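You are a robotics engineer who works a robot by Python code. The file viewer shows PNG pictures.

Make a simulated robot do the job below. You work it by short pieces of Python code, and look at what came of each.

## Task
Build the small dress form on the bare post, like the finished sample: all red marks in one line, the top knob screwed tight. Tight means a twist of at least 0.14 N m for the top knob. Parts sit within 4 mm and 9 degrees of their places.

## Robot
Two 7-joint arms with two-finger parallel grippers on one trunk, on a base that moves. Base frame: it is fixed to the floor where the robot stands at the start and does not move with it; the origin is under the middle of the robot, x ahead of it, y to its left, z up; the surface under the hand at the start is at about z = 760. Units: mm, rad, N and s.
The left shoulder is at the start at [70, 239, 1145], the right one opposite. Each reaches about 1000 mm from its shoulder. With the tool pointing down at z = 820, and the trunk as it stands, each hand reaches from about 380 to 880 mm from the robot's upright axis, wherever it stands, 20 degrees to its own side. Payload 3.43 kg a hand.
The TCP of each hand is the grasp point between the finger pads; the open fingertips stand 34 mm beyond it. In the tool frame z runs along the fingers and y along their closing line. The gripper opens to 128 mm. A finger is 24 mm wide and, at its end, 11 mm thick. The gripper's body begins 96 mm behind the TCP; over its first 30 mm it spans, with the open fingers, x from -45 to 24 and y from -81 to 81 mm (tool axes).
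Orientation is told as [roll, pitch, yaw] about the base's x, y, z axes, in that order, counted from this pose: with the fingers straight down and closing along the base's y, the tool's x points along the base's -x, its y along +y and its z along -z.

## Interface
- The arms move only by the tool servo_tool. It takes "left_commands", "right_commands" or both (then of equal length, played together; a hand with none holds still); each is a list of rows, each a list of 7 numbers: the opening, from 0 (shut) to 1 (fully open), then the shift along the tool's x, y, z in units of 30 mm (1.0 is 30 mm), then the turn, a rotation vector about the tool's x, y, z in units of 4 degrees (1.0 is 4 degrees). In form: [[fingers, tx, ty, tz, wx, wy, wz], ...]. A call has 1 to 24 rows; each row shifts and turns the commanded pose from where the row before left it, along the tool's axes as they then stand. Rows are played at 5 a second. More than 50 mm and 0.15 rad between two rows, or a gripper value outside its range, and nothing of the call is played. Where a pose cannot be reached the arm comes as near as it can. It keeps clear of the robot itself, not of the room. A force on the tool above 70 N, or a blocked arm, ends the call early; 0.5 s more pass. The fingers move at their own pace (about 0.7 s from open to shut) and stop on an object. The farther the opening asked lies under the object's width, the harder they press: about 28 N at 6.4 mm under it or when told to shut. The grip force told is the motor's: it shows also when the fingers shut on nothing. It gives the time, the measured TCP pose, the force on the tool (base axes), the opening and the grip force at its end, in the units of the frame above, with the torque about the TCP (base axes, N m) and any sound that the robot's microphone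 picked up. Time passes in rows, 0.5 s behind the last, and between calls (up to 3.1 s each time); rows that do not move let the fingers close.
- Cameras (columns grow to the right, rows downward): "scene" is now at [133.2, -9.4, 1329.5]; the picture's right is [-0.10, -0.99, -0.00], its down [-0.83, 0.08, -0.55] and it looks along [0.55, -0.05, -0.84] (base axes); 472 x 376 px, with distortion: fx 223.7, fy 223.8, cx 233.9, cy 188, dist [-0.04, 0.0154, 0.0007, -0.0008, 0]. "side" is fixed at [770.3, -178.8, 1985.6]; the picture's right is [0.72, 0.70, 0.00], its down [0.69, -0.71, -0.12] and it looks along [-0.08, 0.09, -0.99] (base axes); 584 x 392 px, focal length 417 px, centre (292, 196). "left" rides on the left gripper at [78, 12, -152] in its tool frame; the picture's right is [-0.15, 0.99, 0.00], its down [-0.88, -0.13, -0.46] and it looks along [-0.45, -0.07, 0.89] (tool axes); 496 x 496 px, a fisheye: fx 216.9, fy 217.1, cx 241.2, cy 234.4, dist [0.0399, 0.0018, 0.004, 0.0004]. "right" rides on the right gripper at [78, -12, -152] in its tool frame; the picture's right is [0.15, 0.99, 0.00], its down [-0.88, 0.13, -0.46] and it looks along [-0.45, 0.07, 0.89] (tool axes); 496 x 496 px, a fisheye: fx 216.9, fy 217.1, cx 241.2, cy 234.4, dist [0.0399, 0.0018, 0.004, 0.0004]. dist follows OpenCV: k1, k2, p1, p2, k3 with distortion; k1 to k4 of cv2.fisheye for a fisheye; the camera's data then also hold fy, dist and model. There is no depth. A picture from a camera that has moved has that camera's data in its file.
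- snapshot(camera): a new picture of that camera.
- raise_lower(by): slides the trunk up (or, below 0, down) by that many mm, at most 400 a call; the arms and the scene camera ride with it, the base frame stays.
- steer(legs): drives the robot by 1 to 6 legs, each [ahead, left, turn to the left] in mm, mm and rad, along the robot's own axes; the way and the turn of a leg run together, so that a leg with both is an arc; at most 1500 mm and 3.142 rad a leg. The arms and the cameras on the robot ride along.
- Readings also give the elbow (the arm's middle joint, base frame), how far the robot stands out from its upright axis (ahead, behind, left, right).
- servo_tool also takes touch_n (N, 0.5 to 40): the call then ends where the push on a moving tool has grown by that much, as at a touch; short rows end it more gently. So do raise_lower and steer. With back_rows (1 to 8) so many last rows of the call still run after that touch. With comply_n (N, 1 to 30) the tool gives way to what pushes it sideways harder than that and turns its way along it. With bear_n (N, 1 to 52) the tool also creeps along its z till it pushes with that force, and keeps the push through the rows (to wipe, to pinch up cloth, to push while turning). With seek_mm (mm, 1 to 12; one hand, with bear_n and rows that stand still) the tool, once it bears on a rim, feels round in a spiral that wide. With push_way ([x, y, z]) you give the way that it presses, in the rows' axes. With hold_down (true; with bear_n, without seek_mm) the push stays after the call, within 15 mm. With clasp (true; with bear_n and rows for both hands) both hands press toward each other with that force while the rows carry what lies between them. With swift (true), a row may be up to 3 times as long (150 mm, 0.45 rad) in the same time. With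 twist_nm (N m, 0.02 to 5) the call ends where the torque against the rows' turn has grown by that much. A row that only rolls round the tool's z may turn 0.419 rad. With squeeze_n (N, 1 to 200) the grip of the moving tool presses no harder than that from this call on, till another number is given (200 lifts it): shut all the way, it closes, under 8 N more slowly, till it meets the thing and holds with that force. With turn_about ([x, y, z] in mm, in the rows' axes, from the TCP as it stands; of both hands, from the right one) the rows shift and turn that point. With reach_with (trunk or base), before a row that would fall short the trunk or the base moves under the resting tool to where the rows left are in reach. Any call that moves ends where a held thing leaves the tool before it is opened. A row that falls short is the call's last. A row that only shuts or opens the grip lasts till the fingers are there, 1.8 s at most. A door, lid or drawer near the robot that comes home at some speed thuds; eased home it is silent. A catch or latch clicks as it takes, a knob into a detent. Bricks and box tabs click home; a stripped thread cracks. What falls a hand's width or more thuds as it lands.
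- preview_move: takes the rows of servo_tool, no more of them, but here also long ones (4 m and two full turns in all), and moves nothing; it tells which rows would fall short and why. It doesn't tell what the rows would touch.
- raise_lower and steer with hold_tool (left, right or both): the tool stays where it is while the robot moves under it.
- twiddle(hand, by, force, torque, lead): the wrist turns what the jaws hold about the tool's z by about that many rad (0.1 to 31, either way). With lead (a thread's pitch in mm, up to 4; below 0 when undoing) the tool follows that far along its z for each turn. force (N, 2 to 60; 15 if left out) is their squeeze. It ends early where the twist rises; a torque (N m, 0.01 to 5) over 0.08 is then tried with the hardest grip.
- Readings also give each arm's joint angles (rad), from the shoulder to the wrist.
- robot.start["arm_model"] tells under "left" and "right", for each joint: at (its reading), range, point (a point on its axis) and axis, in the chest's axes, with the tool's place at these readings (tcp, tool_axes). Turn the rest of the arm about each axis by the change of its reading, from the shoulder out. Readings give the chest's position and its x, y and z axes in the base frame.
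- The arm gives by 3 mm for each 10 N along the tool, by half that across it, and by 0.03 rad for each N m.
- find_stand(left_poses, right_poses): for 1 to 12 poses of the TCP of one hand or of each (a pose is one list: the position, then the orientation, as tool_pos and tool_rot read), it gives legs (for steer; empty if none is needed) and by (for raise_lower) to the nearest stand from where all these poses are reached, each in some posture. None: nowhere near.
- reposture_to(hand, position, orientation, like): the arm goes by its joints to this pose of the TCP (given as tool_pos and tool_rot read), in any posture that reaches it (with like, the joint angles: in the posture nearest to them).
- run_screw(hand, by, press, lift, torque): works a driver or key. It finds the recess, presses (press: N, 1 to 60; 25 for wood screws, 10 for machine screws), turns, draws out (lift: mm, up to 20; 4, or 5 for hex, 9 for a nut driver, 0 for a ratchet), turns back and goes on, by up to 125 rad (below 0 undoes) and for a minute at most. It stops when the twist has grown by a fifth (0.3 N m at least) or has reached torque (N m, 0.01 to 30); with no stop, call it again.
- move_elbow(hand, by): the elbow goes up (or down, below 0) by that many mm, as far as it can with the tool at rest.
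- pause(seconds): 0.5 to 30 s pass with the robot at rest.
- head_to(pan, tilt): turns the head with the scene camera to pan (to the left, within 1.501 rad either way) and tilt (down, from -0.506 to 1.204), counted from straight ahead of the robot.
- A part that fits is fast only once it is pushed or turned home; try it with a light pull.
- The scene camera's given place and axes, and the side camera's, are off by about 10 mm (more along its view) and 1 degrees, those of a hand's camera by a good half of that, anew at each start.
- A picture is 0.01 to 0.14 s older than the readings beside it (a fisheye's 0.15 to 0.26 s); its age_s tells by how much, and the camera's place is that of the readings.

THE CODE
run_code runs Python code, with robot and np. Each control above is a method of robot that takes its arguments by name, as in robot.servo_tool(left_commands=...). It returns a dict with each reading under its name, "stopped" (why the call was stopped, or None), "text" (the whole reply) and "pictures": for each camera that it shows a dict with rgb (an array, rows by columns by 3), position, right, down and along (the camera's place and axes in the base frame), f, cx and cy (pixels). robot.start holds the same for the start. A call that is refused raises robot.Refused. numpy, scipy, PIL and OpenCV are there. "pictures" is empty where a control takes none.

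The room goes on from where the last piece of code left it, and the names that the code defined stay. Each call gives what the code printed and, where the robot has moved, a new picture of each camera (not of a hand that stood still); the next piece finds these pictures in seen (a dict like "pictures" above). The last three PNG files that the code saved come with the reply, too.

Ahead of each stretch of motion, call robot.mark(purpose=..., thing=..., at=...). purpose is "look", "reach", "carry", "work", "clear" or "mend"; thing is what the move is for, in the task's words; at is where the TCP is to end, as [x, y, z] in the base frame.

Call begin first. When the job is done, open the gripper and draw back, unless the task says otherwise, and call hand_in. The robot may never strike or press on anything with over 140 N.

Request:
begin()

```text
The code runs in /workdir/runs/start0.
time_s: 0.0
left_tool_pos: [624.0, 93.3, 1063.7]
left_tool_rot: [0.001, 0.002, 0.001]
left_ft_force: [-0.6, 0.0, -0.3]
left_ft_torque: [0.02, -0.03, 0.0]
left_finger_gap: 127.8
left_gripper_force: 0.0
left_joint angles: [1.655, 0.403, -1.267, 1.578, -1.489, 1.906, -1.941]
left_elbow: [476.4, 380.0, 1187.7]
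right_tool_pos: [440.0, -413.1, 1077.9]
right_tool_rot: [0.0, 0.001, 0.003]
right_ft_force: [-1.1, 0.6, -0.1]
right_ft_torque: [0.0, -0.01, 0.02]
right_finger_gap: 127.8
right_gripper_force: 0.2
right_joint angles: [-0.211, 2.18, 0.311, 2.119, 2.112, -1.314, 0.637]
right_elbow: [151.5, -581.5, 1385.4]
trunk travel left (down, up): [-625.0, 315.0]
robot x, y, heading: [1.6, -3.7, 0.002]
stands out: [675.0, 299.0, 457.0, 675.0]
chest position: [3.6, -1.4, 1144.0]
chest axes: [[1.0, 0.0, -0.0037], [0.0, 1.0, 0.0012], [0.0037, -0.0012, 1.0]]
head pan, tilt: [-0.101, 0.988]
at 0 s; pictures: scene, right, left, side
```

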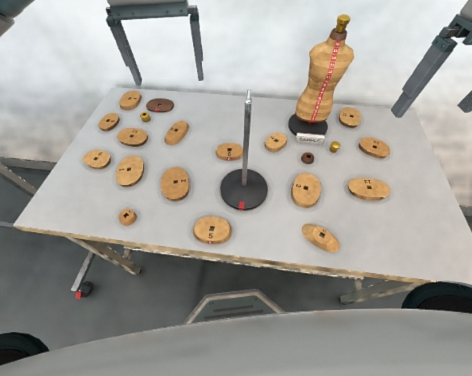

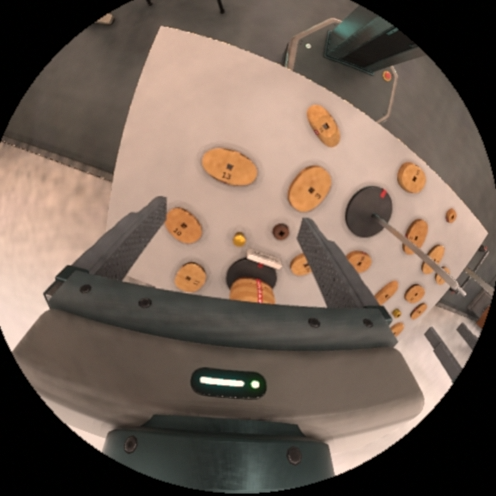

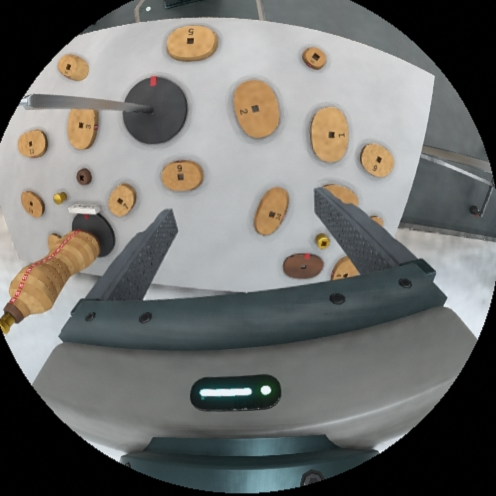

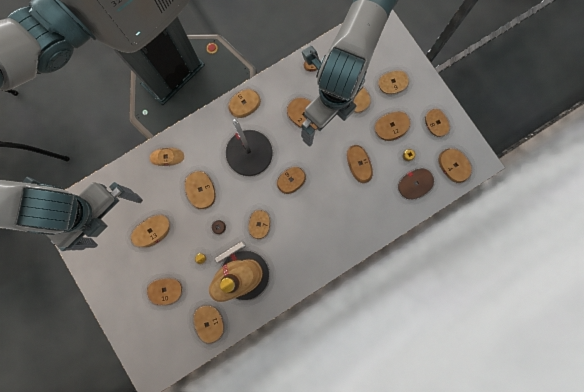

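```python
from PIL import Image
import cv2
print(robot.start.keys())
for k,p in robot.start['pictures'].items():
    print(k,{a:(b if a!='rgb' else b.shape) for a,b in p.items()})
print(robot.start['arm_model'])
def up(p,name,box=None,s=3):
    im=Image.fromarray(np.asarray(p['rgb']).astype(np.uint8))
    if box: im=im.crop(box)
    im=im.resize((int(im.width*s),int(im.height*s)),Image.BICUBIC); im.save(name)
P0=robot.start['pictures']
up(P0['scene'],'a.png',(50,0,450,290),4)
up(P0['side'],'b.png',(110,30,510,370),4)
up(P0['left'],'c.png',(0,0,496,350),3)
```

```text
dict_keys(['stopped', 'text', 'time_s', 'left_tool_pos', 'left_tool_rot', 'left_ft_force', 'left_ft_torque', 'left_finger_gap', 'left_gripper_force', 'left_joint angles', 'left_elbow', 'right_tool_pos', 'right_tool_rot', 'right_ft_force', 'right_ft_torque', 'right_finger_gap', 'right_gripper_force', 'right_joint angles', 'right_elbow', 'trunk travel left (down, up)', 'robot x, y, heading', 'stands out', 'chest position', 'chest axes', 'head pan, tilt', 'pictures', 'arm_model'])
scene {'position': array([ 133.2,   -9.4, 1329.5]), 'right': array([-1.004e-01, -9.950e-01, -8.000e-04]), 'down': array([-0.8323,  0.0844, -0.5478]), 'along': array([ 0.5451, -0.0543, -0.8366]), 'f': 223.7, 'cx': 233.9, 'cy': 188.0, 'fy': 223.8, 'dist': array([-0.04  ,  0.0154,  0.0007, -0.0008,  0.    ]), 'model': 'radial', 'age_s': 0.026, 'rgb': (376, 472, 3)}
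right {'position': array([ 362. , -424. , 1230.9]), 'right': array([-1.499e-01,  9.887e-01, -1.000e-04]), 'down': array([0.8799, 0.1334, 0.456 ]), 'along': array([ 0.4509,  0.0683, -0.89  ]), 'f': 216.9, 'cx': 241.2, 'cy': 234.4, 'fy': 217.1, 'dist': array([0.0399, 0.0018, 0.004 , 0.0004]), 'model': 'fisheye', 'age_s': 0.228, 'rgb': (496, 496, 3)}
left {'position': array([ 546. ,  104.1, 1215.9]), 'right': array([1.473e-01, 9.891e-01, 3.000e-04]), 'down': array([ 0.8811, -0.1313,  0.4542]), 'along': array([ 0.4493, -0.0667, -0.8909]), 'f': 216.9, 'cx': 241.2, 'cy': 234.4, 'fy': 217.1, 'dist': array([0.0399, 0.0018, 0.004 , 0.0004]), 'model': 'fisheye', 'age_s': 0.175, 'rgb': (496, 496, 3)}
side {'position': array([ 770.3, -178.8, 1985.6]), 'right': array([0.7174, 0.6967, 0.    ]), 'down': array([ 0.6917, -0.7123, -0.1186]), 'along': array([-0.0826,  0.0851, -0.9929]), 'f': 417.2, 'cx': 292.0, 'cy': 196.0, 'age_s': 0.055, 'rgb': (392, 584, 3)}
{'left': {'at': [1.6551, 0.4023, -1.26676, 1.57813, -1.48842, 1.9052, -1.94046], 'range': [[-1.15192, 2.96706], [-0.40143, 2.56563], [-2.56563, 2.56563], [0.03491, 2.51327], [-2.86234, 2.86234], [-2.00713, 2.00713], [-3.00197, 3.00197]], 'point': [[65.8, 164.6, 0.4], [65.8, 240.8, 0.3], [183.6, 291.1, 10.7], [469.8, 379.9, 45.6], [536.3, 297.6, 84.0], [613.9, 96.1, 159.9], [614.3, 96.1, 104.9]], 'axis': [[0.0, -1.0, 0.0012], [-0.0879, 0.0011, 0.9961], [-0.9166, -0.3916, -0.0804], [0.2006, -0.2766, -0.9398], [-0.3392, 0.8804, -0.3315], [0.9325, 0.3612, 0.0053], [-0.0062, 0.0013, 1.0]], 'slides': [False, False, False, False, False, False, False], 'tcp': [615.4, 95.8, -76.1], 'tool_axes': [[-1.0, 0.0001, -0.0062], [0.0001, 1.0, -0.0013], [0.0062, -0.0013, -1.0]]}, 'right': {'at': [-0.21031, 2.17904, 0.31032, 2.119, 2.1122, -1.31371, 0.63617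], 'range': [[-1.15192, 2.96706], [-0.40143, 2.56563], [-2.56563, 2.56563], [0.03491, 2.51327], [-2.86234, 2.86234], [-2.00713, 2.00713], [-3.00197, 3.00197]], 'point': [[65.8, -162.0, 0.8], [65.8, -238.1, 0.9], [80.9, -343.5, 72.9], [148.2, -583.7, 242.5], [252.0, -541.5, 232.1], [430.1, -409.6, 174.9], [430.5, -409.7, 119.9]], 'axis': [[0.0, -1.0, 0.0012], [-0.9787, 0.0002, 0.2053], [0.1173, -0.82, 0.5602], [-0.1384, 0.5451, 0.8268], [0.7782, 0.5763, -0.2497], [0.5963, -0.8027, 0.0057], [0.0072, -0.0018, -1.0]], 'slides': [False, False, False, False, False, False, False], 'tcp': [431.8, -410.0, -61.1], 'tool_axes': [[-1.0, -0.0027, -0.0072], [-0.0027, 1.0, -0.0018], [0.0072, -0.0018, -1.0]]}}
at 0 s; pictures: a.png, b.png, c.png
```

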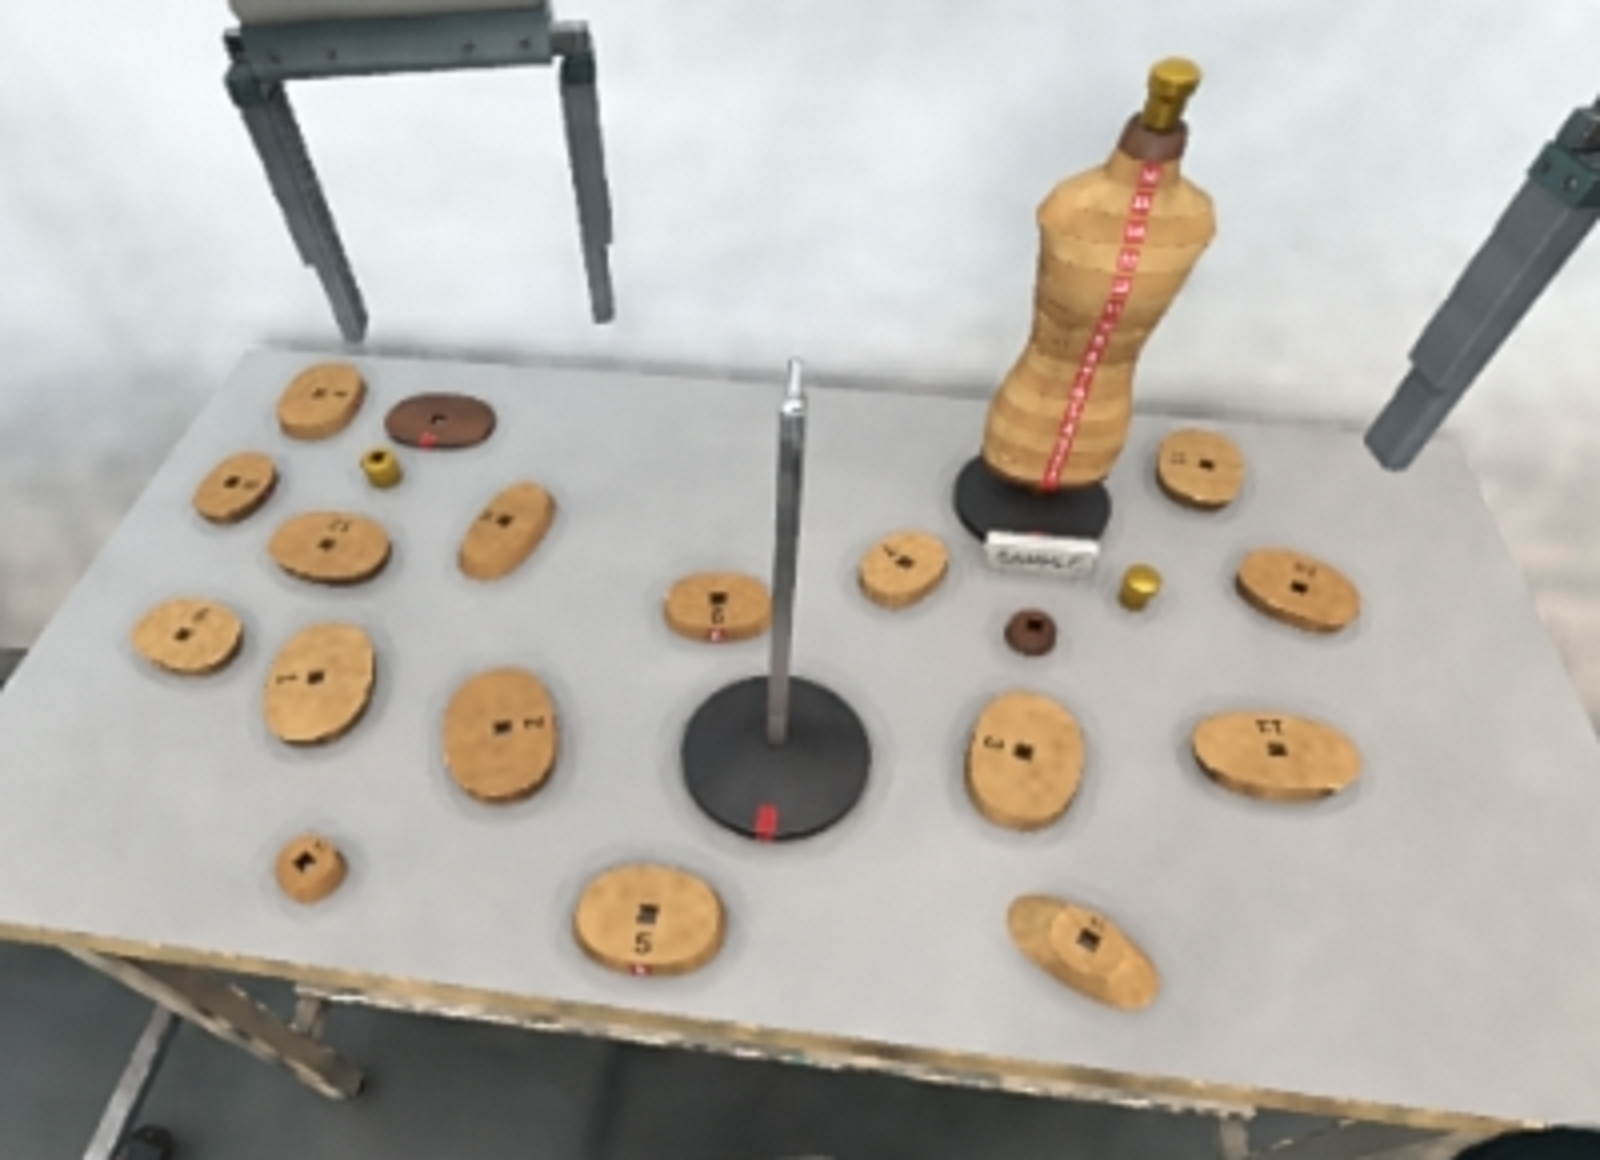

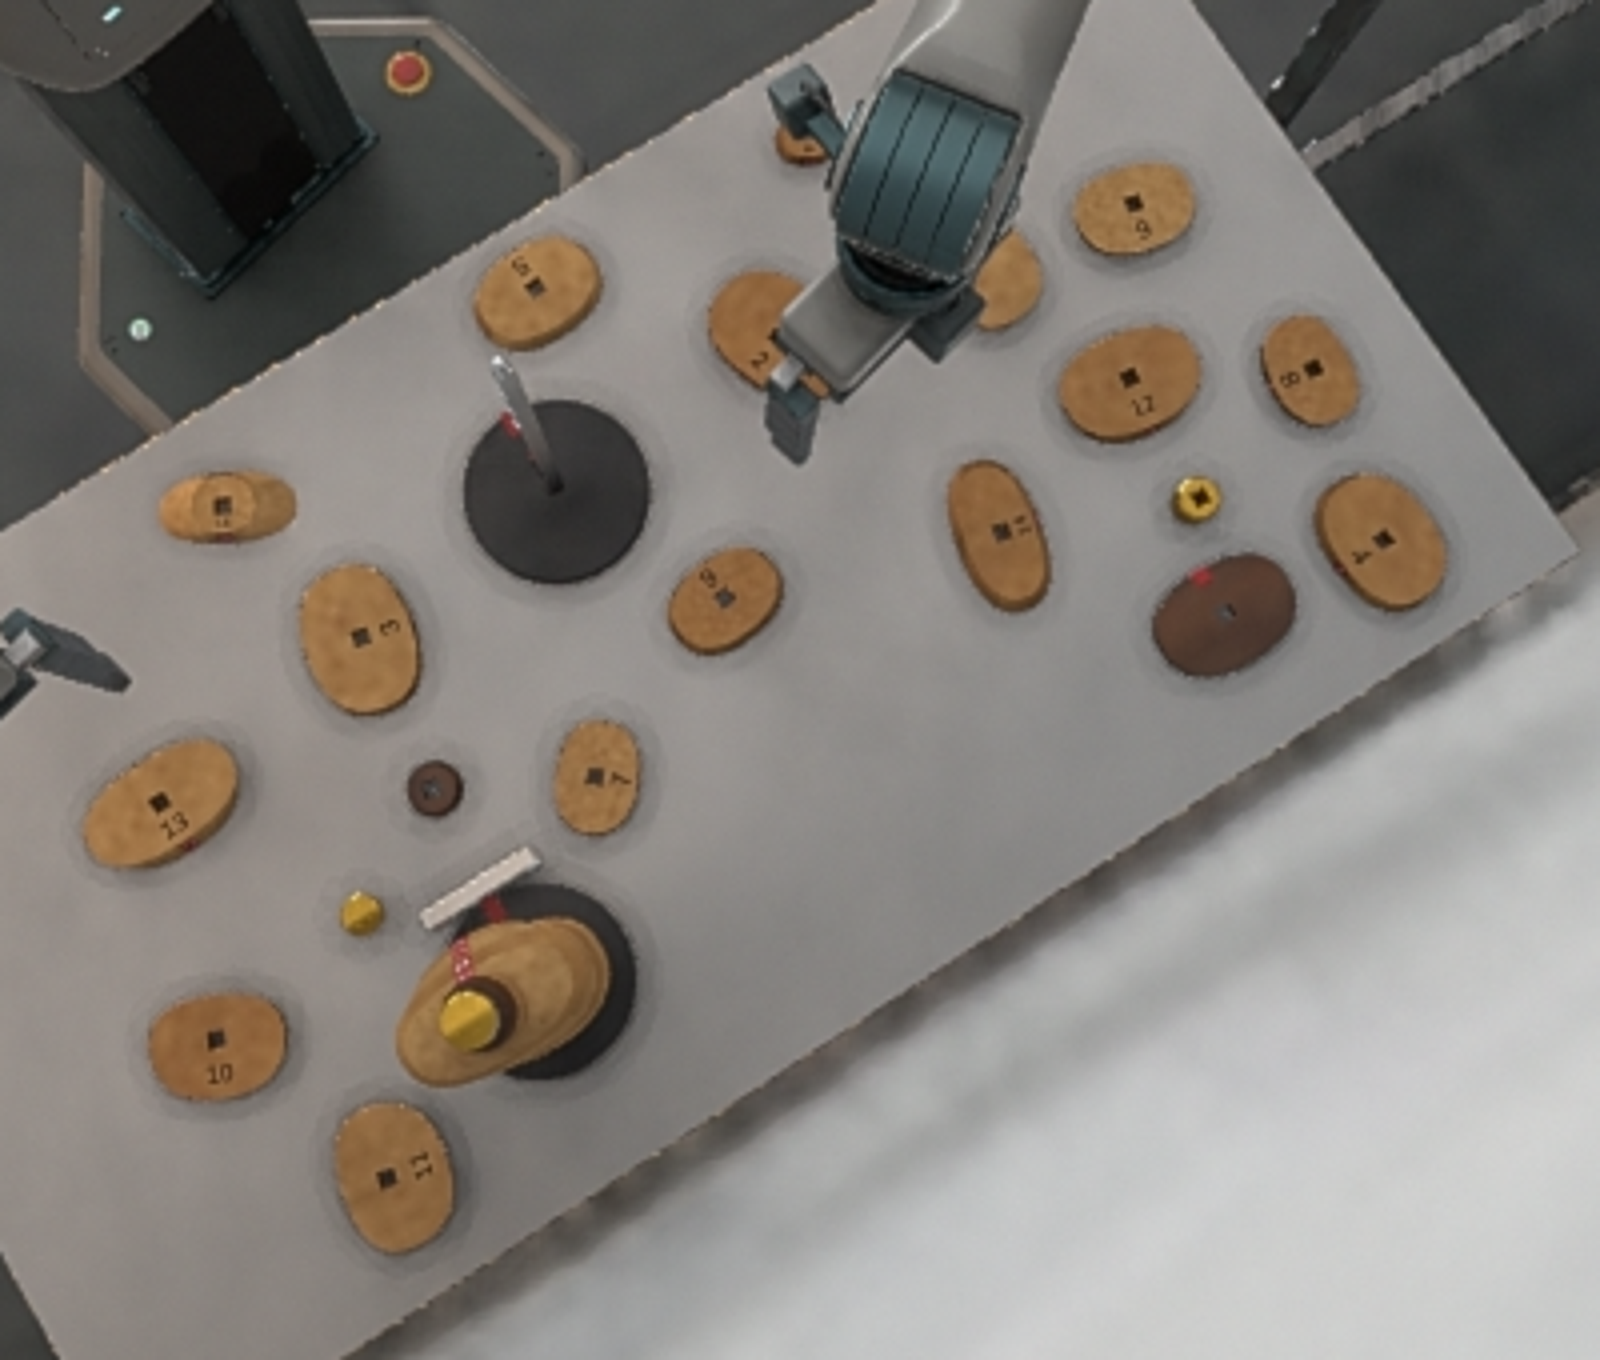

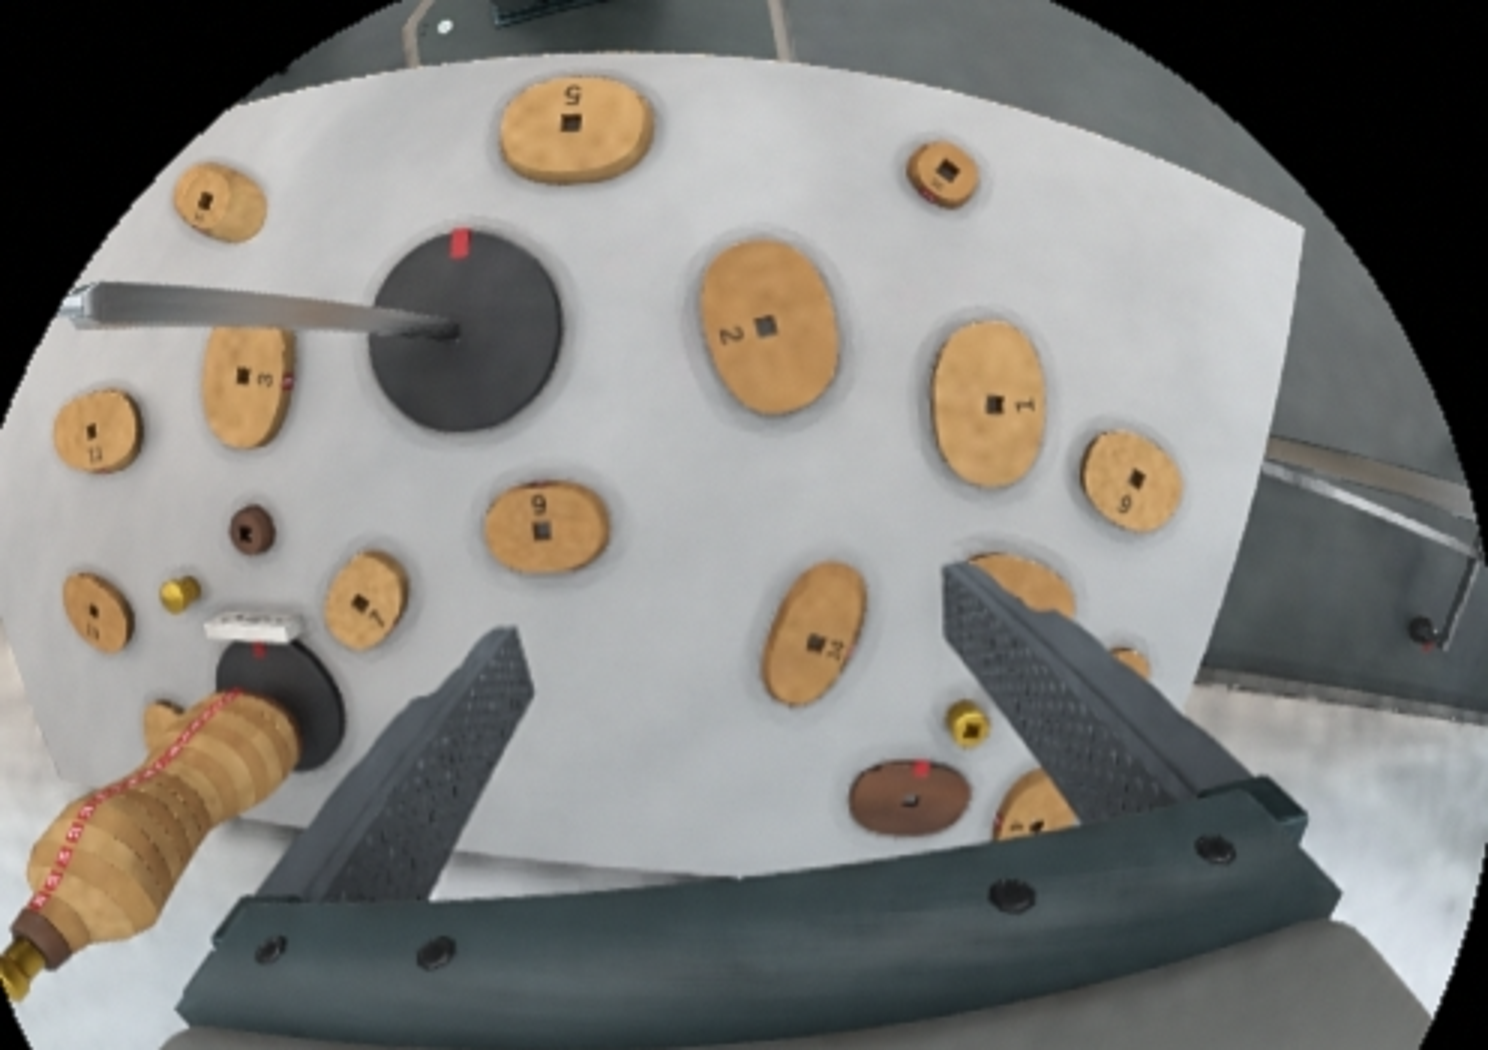

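```python
def snap(cam,n=1):
    acc=None
    for i in range(n):
        r=robot.snapshot(camera=cam)
        p=r['pictures'][cam]
        a=np.asarray(p['rgb']).astype(np.float32)
        acc=a if acc is None else acc+a
    p=dict(p); p['rgb']=(acc/n)
    return p
import time
t=time.time()
S0={c:snap(c,6) for c in ['scene','side','left','right']}
print(time.time()-t)
def up(p,name,box=None,s=3,g=1.0):
    a=np.asarray(p['rgb']).astype(np.float32)
    if g!=1: a=255*(a/255)**g
    im=Image.fromarray(np.clip(a,0,255).astype(np.uint8))
    if box: im=im.crop(box)
    im=im.resize((int(im.width*s),int(im.height*s)),Image.LANCZOS); im.save(name)
up(S0['scene'],'a.png',(270,5,380,175),8,0.7)
up(S0['left'],'b.png',(0,160,140,345),8,0.7)
up(S0['right'],'c.png',(140,90,496,350),4,0.8)
```

```text
13.089059114456177
at 0 s; pictures: a.png, b.png, c.png
```

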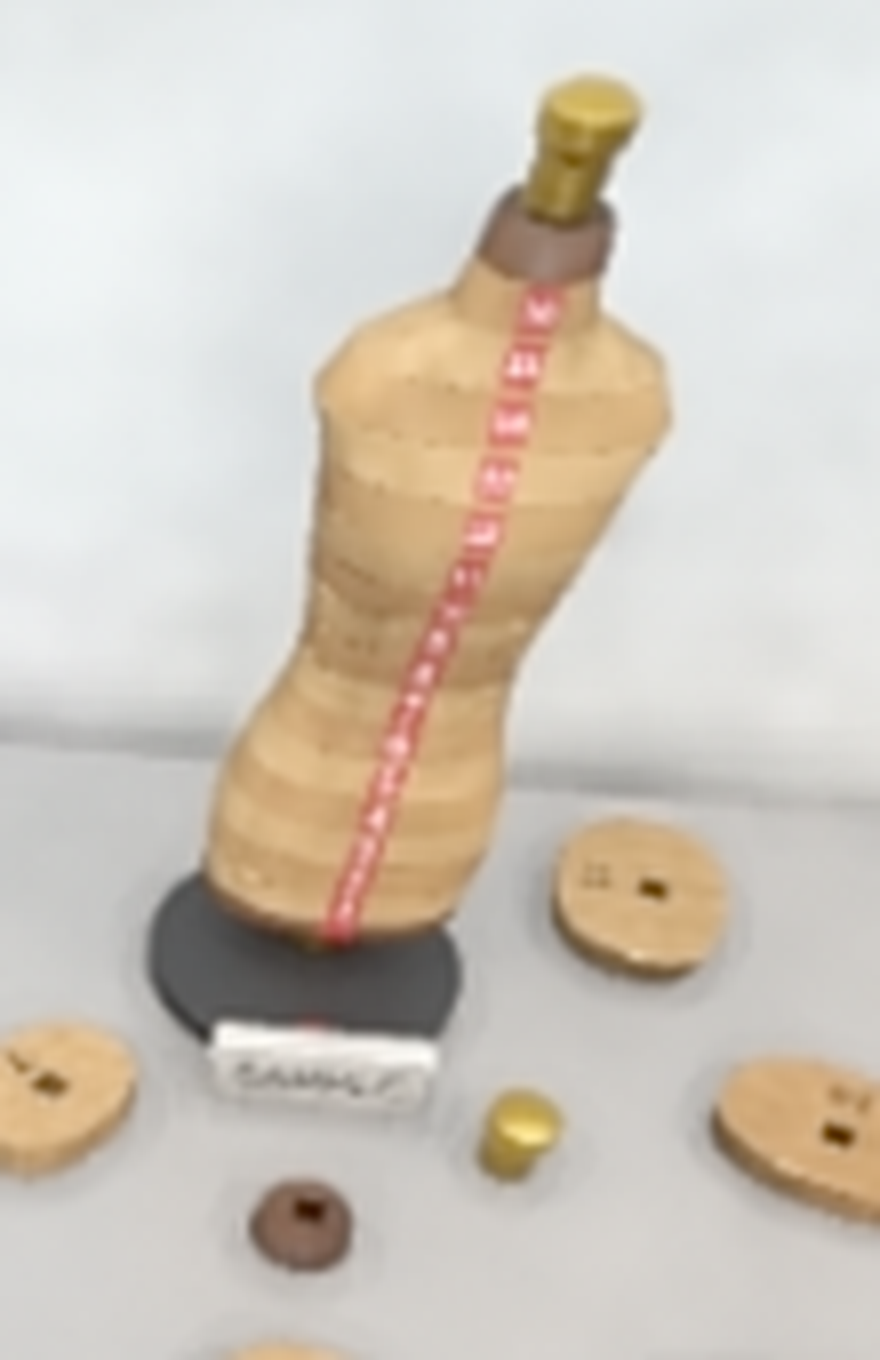

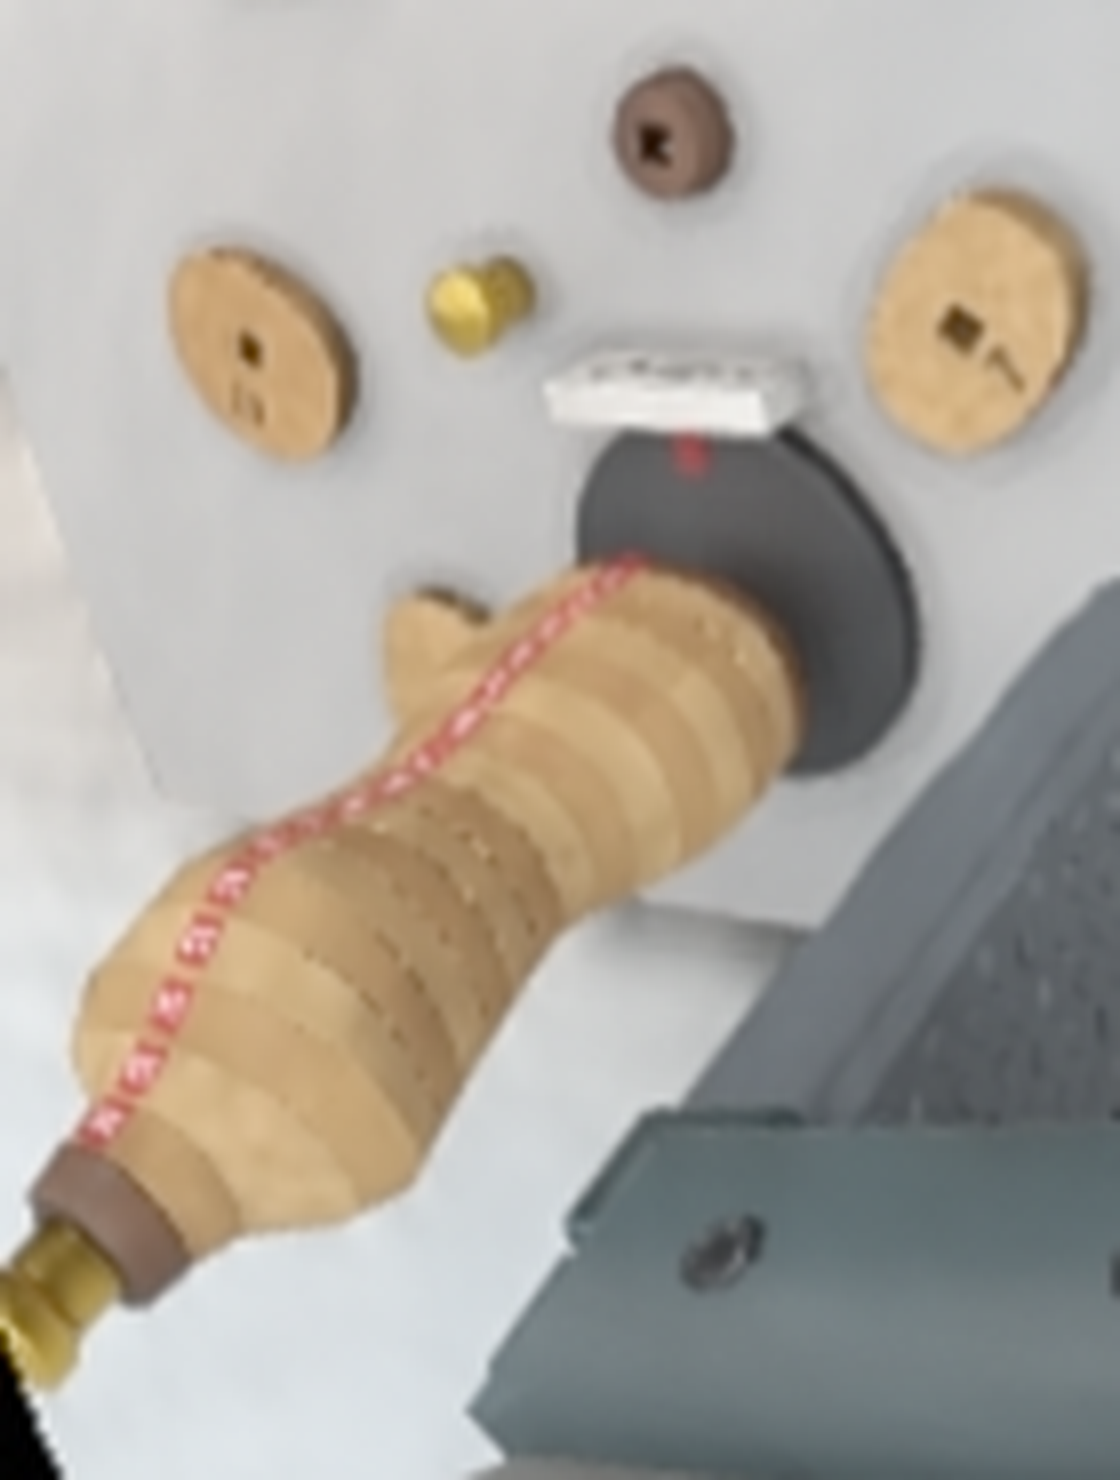

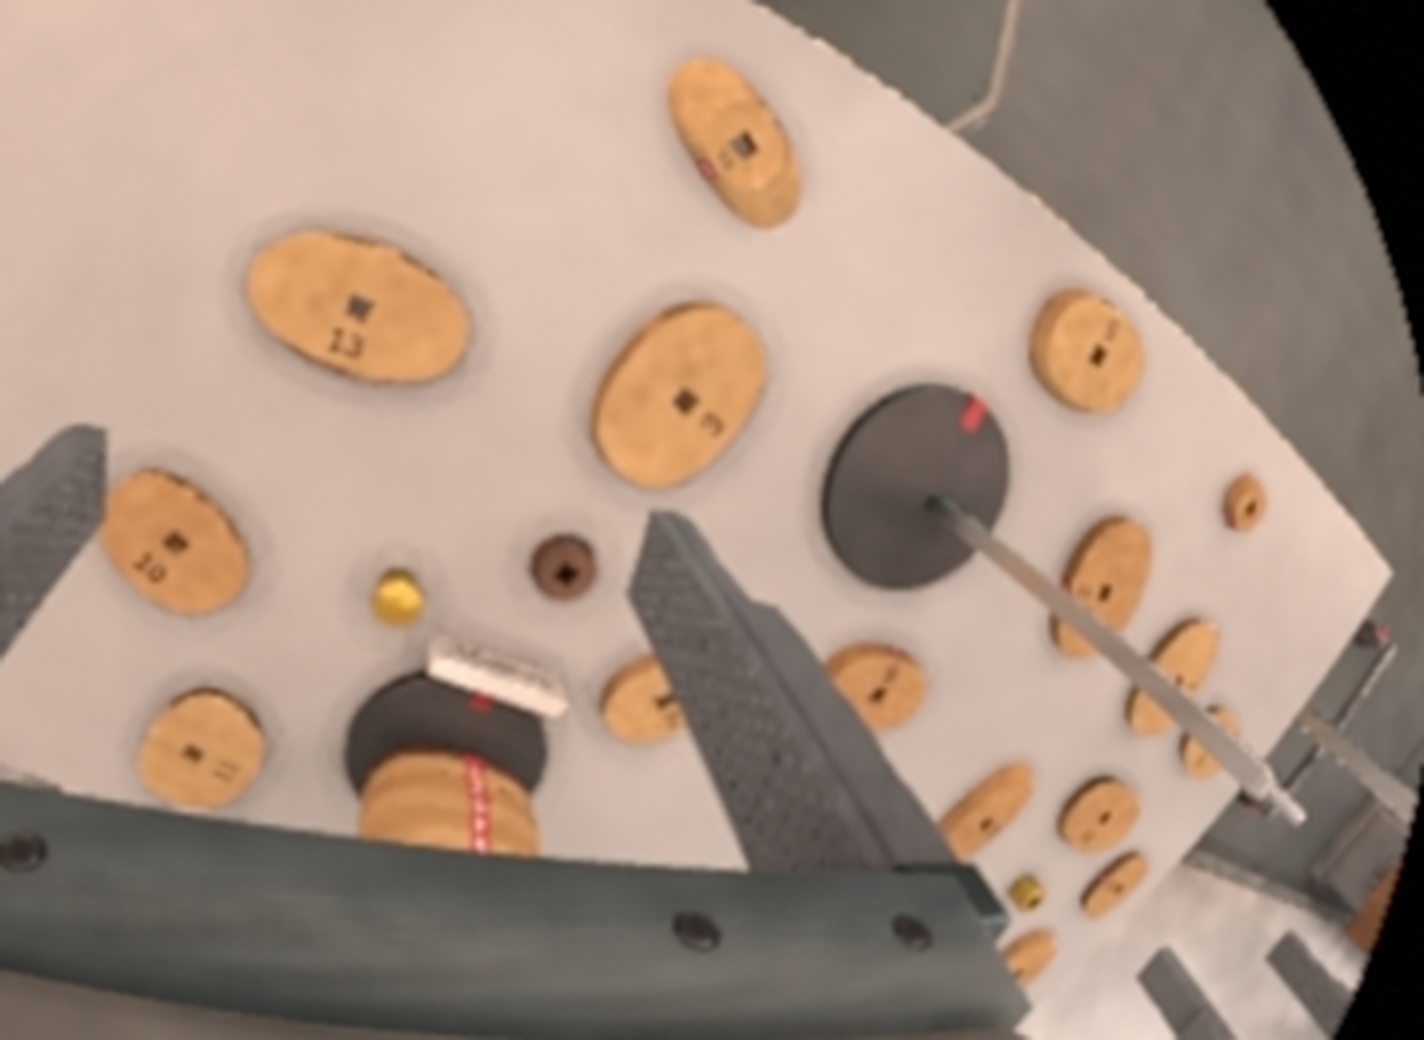

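```python
import os
src = r'''
import numpy as np, cv2
from PIL import Image, ImageDraw
from scipy.spatial.transform import Rotation as Rot
from scipy.optimize import least_squares
def camR(p):
    R=np.array([p['right'],p['down'],p['along']],float).T
    u,s,vt=np.linalg.svd(R); return u@vt
def proj_cam(p,X):
    X=np.atleast_2d(X); fx=p['f']; fy=p.get('fy',fx); m=p.get('model')
    if m=='fisheye':
        r=np.hypot(X[:,0],X[:,1]); th=np.arctan2(r,X[:,2]); k=p['dist']
        td=th*(1+k[0]*th**2+k[1]*th**4+k[2]*th**6+k[3]*th**8)
        s=td/np.maximum(r,1e-9); x=X[:,0]*s; y=X[:,1]*s
    else:
        x=X[:,0]/X[:,2]; y=X[:,1]/X[:,2]
        if m=='radial':
            k1,k2,p1,p2,k3=p['dist']; r2=x*x+y*y; f=1+k1*r2+k2*r2**2+k3*r2**3
            x,y=x*f+2*p1*x*y+p2*(r2+2*x*x), y*f+p1*(r2+2*y*y)+2*p2*x*y
    return np.c_[fx*x+p['cx'],fy*y+p['cy']]
def proj(p,X):
    return proj_cam(p,(np.atleast_2d(X)-np.array(p['position']))@camR(p))
def ray_cam(p,uv):
    uv=np.atleast_2d(np.array(uv,float)); fx=p['f']; fy=p.get('fy',fx); m=p.get('model')
    x=(uv[:,0]-p['cx'])/fx; y=(uv[:,1]-p['cy'])/fy
    if m=='fisheye':
        td=np.hypot(x,y); th=td.copy(); k=p['dist']
        for i in range(20): th=td/(1+k[0]*th**2+k[1]*th**4+k[2]*th**6+k[3]*th**8)
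        s=np.sin(th)/np.maximum(td,1e-9); return np.c_[x*s,y*s,np.cos(th)]
    if m=='radial':
        k1,k2,p1,p2,k3=p['dist']; x0,y0=x.copy(),y.copy()
        for i in range(20):
            r2=x*x+y*y; f=1+k1*r2+k2*r2**2+k3*r2**3
            x,y=(x0-2*p1*x*y-p2*(r2+2*x*x))/f,(y0-p1*(r2+2*y*y)-2*p2*x*y)/f
    d=np.c_[x,y,np.ones_like(x)]; return d/np.linalg.norm(d,axis=1)[:,None]
def ray(p,uv): return ray_cam(p,uv)@camR(p).T
def onz(p,uv,z):
    d=ray(p,uv); o=np.array(p['position']); return o+d*((z-o[2])/d[:,2])[:,None]
def tri(obs):
    A=np.zeros((3,3)); b=np.zeros(3)
    for p,uv in obs:
        d=ray(p,uv)[0]; M=np.eye(3)-np.outer(d,d); A+=M; b+=M@np.array(p['position'])
    return np.linalg.solve(A,b)
def adj(p,d):
    q=dict(p); R=camR(p); q['position']=np.array(p['position'])+R@d[:3]
    R2=R@Rot.from_rotvec(d[3:6]).as_matrix(); q['right'],q['down'],q['along']=R2.T; return q
def ortho(p,z,xr,yr,s=2.0):
    # picture up = +x, picture right = -y
    xs=np.arange(xr[1],xr[0],-1/s); ys=np.arange(yr[1],yr[0],-1/s)
    X,Y=np.meshgrid(xs,ys,indexing='ij'); P=np.c_[X.ravel(),Y.ravel(),np.full(X.size,z)]
    uv=proj(p,P).astype(np.float32)
    return cv2.remap(np.asarray(p['rgb']).astype(np.float32),uv[:,0].reshape(X.shape),uv[:,1].reshape(X.shape),cv2.INTER_CUBIC)
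def sv(a,name): Image.fromarray(np.clip(a,0,255).astype(np.uint8)).save(name)
'''
open('lib1.py','w').write(src); exec(src)
# rough hole pixels read from the enlarged pictures
sc={'4':(318,395),'plate':(438,418),'collar':(378,458),'8':(233,483),'12':(327,544),'14':(504,520),'9':(183,635),'1':(316,678),'2':(503,727),'16':(304,861),'5':(648,914),'6':(718,598),'7':(905,563),'cap':(1035,625),'3':(1024,751),'15':(1090,939),'13':(1277,749),'10':(1299,587),'11':(1207,465),'tip':(795,361),'foot':(777,738)}
sc={k:(50+u/4-0.5,v/4-0.5) for k,(u,v) in sc.items()}
sd={'5':(536,287),'15':(223,506),'3':(361,637),'13':(160,803),'cap':(431,790),'7':(595,777),'6':(724,597),'10':(216,1040),'11':(387,1178),'14':(1002,532),'12':(1130,377),'9':(1134,204),'8':(1313,369),'4':(1385,540),'collar':(1201,498),'plate':(1228,611),'tip':(497,360),'foot':(556,487)}
sd={k:(110+u/4-0.5,30+v/4-0.5) for k,(u,v) in sd.items()}
lf={'5':(571,123),'16':(948,171),'2':(766,326),'1':(995,404),'9':(1137,479),'6':(542,530),'14':(816,643),'collar':(972,731),'plate':(910,799),'7':(360,603),'cap':(245,534),'3':(243,376),'15':(206,201),'13':(91,431),'10':(93,611),'foot':(450,331)}
lf={k:(u/3-0.5,v/3-0.5) for k,(u,v) in lf.items()}
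rt={'15':(743,146),'13':(360,307),'3':(686,402),'10':(176,543),'11':(193,754),'cap':(567,574),'5':(1098,356),'6':(878,694),'2':(1105,593),'16':(1250,508),'14':(986,824),'12':(1104,818),'tip':(1301,818),'foot':(934,502)}
rt={k:(140+u/4-0.5,90+v/4-0.5) for k,(u,v) in rt.items()}
OB={'scene':sc,'side':sd,'left':lf,'right':rt}
names=list(sc)
X0={k:tri([(S0[c],OB[c][k]) for c in OB if k in OB[c]]) for k in names}
cams=list(OB)
def res(x):
    r=[]
    for i,c in enumerate(cams):
        d=x[6*i:6*i+6]; q=adj(S0[c],d); s=1 if c in('scene','side') else 0.55
        r+=list(d[:3]/(7*s))+list(d[3:]/(0.012*s))
        for k,uv in OB[c].items():
            j=names.index(k); r+=list((proj(q,x[24+3*j:27+3*j])[0]-uv)/0.4)
    return np.array(r)
x=np.r_[np.zeros(24),np.concatenate([X0[k] for k in names])]
o=least_squares(res,x); x=o.x
print(o.cost)
for i,c in enumerate(cams): print(c,np.round(x[6*i:6*i+3],1),np.round(np.degrees(x[6*i+3:6*i+6]),2))
X1={k:x[24+3*j:27+3*j] for j,k in enumerate(names)}
for k in names: print(k,np.round(X0[k],1),np.round(X1[k],1))
D0={c:x[6*i:6*i+6] for i,c in enumerate(cams)}
C0={c:adj(S0[c],D0[c]) for c in cams}
```

```text
15.780926453826936
scene [-2.7  8.4  1.6] [-0.79 -0.16  0.45]
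side [-0.6  0.2 -2.2] [ 0.36 -0.18  0.14]
left [-3.2  3.6  4.4] [-0.6  -0.06  0.08]
right [ 3.5 -0.6 -4.1] [ 0.31  0.56 -0.49]
4 [948.1 324.  792. ] [943.9 331.9 773.9]
plate [896.6 209.  779.4] [896.1 210.9 769.4]
collar [824.6 253.4 795.8] [824.6 256.6 785.2]
8 [825.2 382.7 790.5] [819.2 391.4 775.2]
12 [737.5 284.6 780.8] [725.3 290.6 778. ]
14 [743.3 136.  778.6] [736.3 138.8 777.6]
9 [636.  384.9 793.1] [636.1 394.1 776.8]
1 [567.5 264.2 814.5] [578.4 279.1 777.1]
2 [519.3 126.9 784.6] [514.8 131.5 778.3]
16 [425.3 256.6 784.9] [419.7 263.3 776.8]
5 [363.9  28.4 782.7] [356.7  32.1 777.2]
6 [629.  -42.5 780.2] [623.1 -38.8 777.5]
7 [ 650.5 -198.6  787.5] [ 647.2 -199.2  776.6]
cap [ 573.5 -291.4  782.1] [ 568.5 -288.1  776.8]
3 [ 457.9 -248.5  783.6] [ 452.4 -245.6  777.5]
15 [ 315.5 -250.8  784.1] [ 308.4 -248.6  776.4]
13 [ 438.9 -432.3  786.9] [ 433.6 -431.5  777.8]
10 [ 588.9 -520.8  785.6] [ 584.9 -519.7  777.5]
11 [ 747.7 -506.1  788.7] [ 740.4 -502.7  777. ]
tip [ 486.6  -71.2 1090.1] [ 476.7  -66.8 1087.5]
foot [483.  -71.  791.2] [477.  -67.6 787. ]
at 0 s; pictures: none, as the robot has not moved
```

```python
def tiles(keys,camsel,s=3,h=65):
    rows=[]
    for c in camsel:
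        row=[]
        for k in keys:
            X=X1[k]; a=ortho(C0[c],X[2] if k in('plate','collar') else 777.2,(X[0]-h,X[0]+h),(X[1]-h,X[1]+h),s)[:2*h*s,:2*h*s]
            a=np.clip(a,0,255).astype(np.uint8).copy(); cv2.putText(a,k+' '+c,(4,18),0,0.6,(0,0,255),1)
            row.append(a)
        rows.append(np.hstack(row))
    return np.vstack(rows)
sv(tiles(['plate','collar','4','8','12'],['side','scene','left']),'a.png')
sv(tiles(['1','2','9','14','16'],['side','scene','left']),'b.png')
sv(tiles(['3','7','13','15','cap'],['side','scene','right']),'c.png')
```

```text
at 0 s; pictures: a.png, b.png, c.png
```

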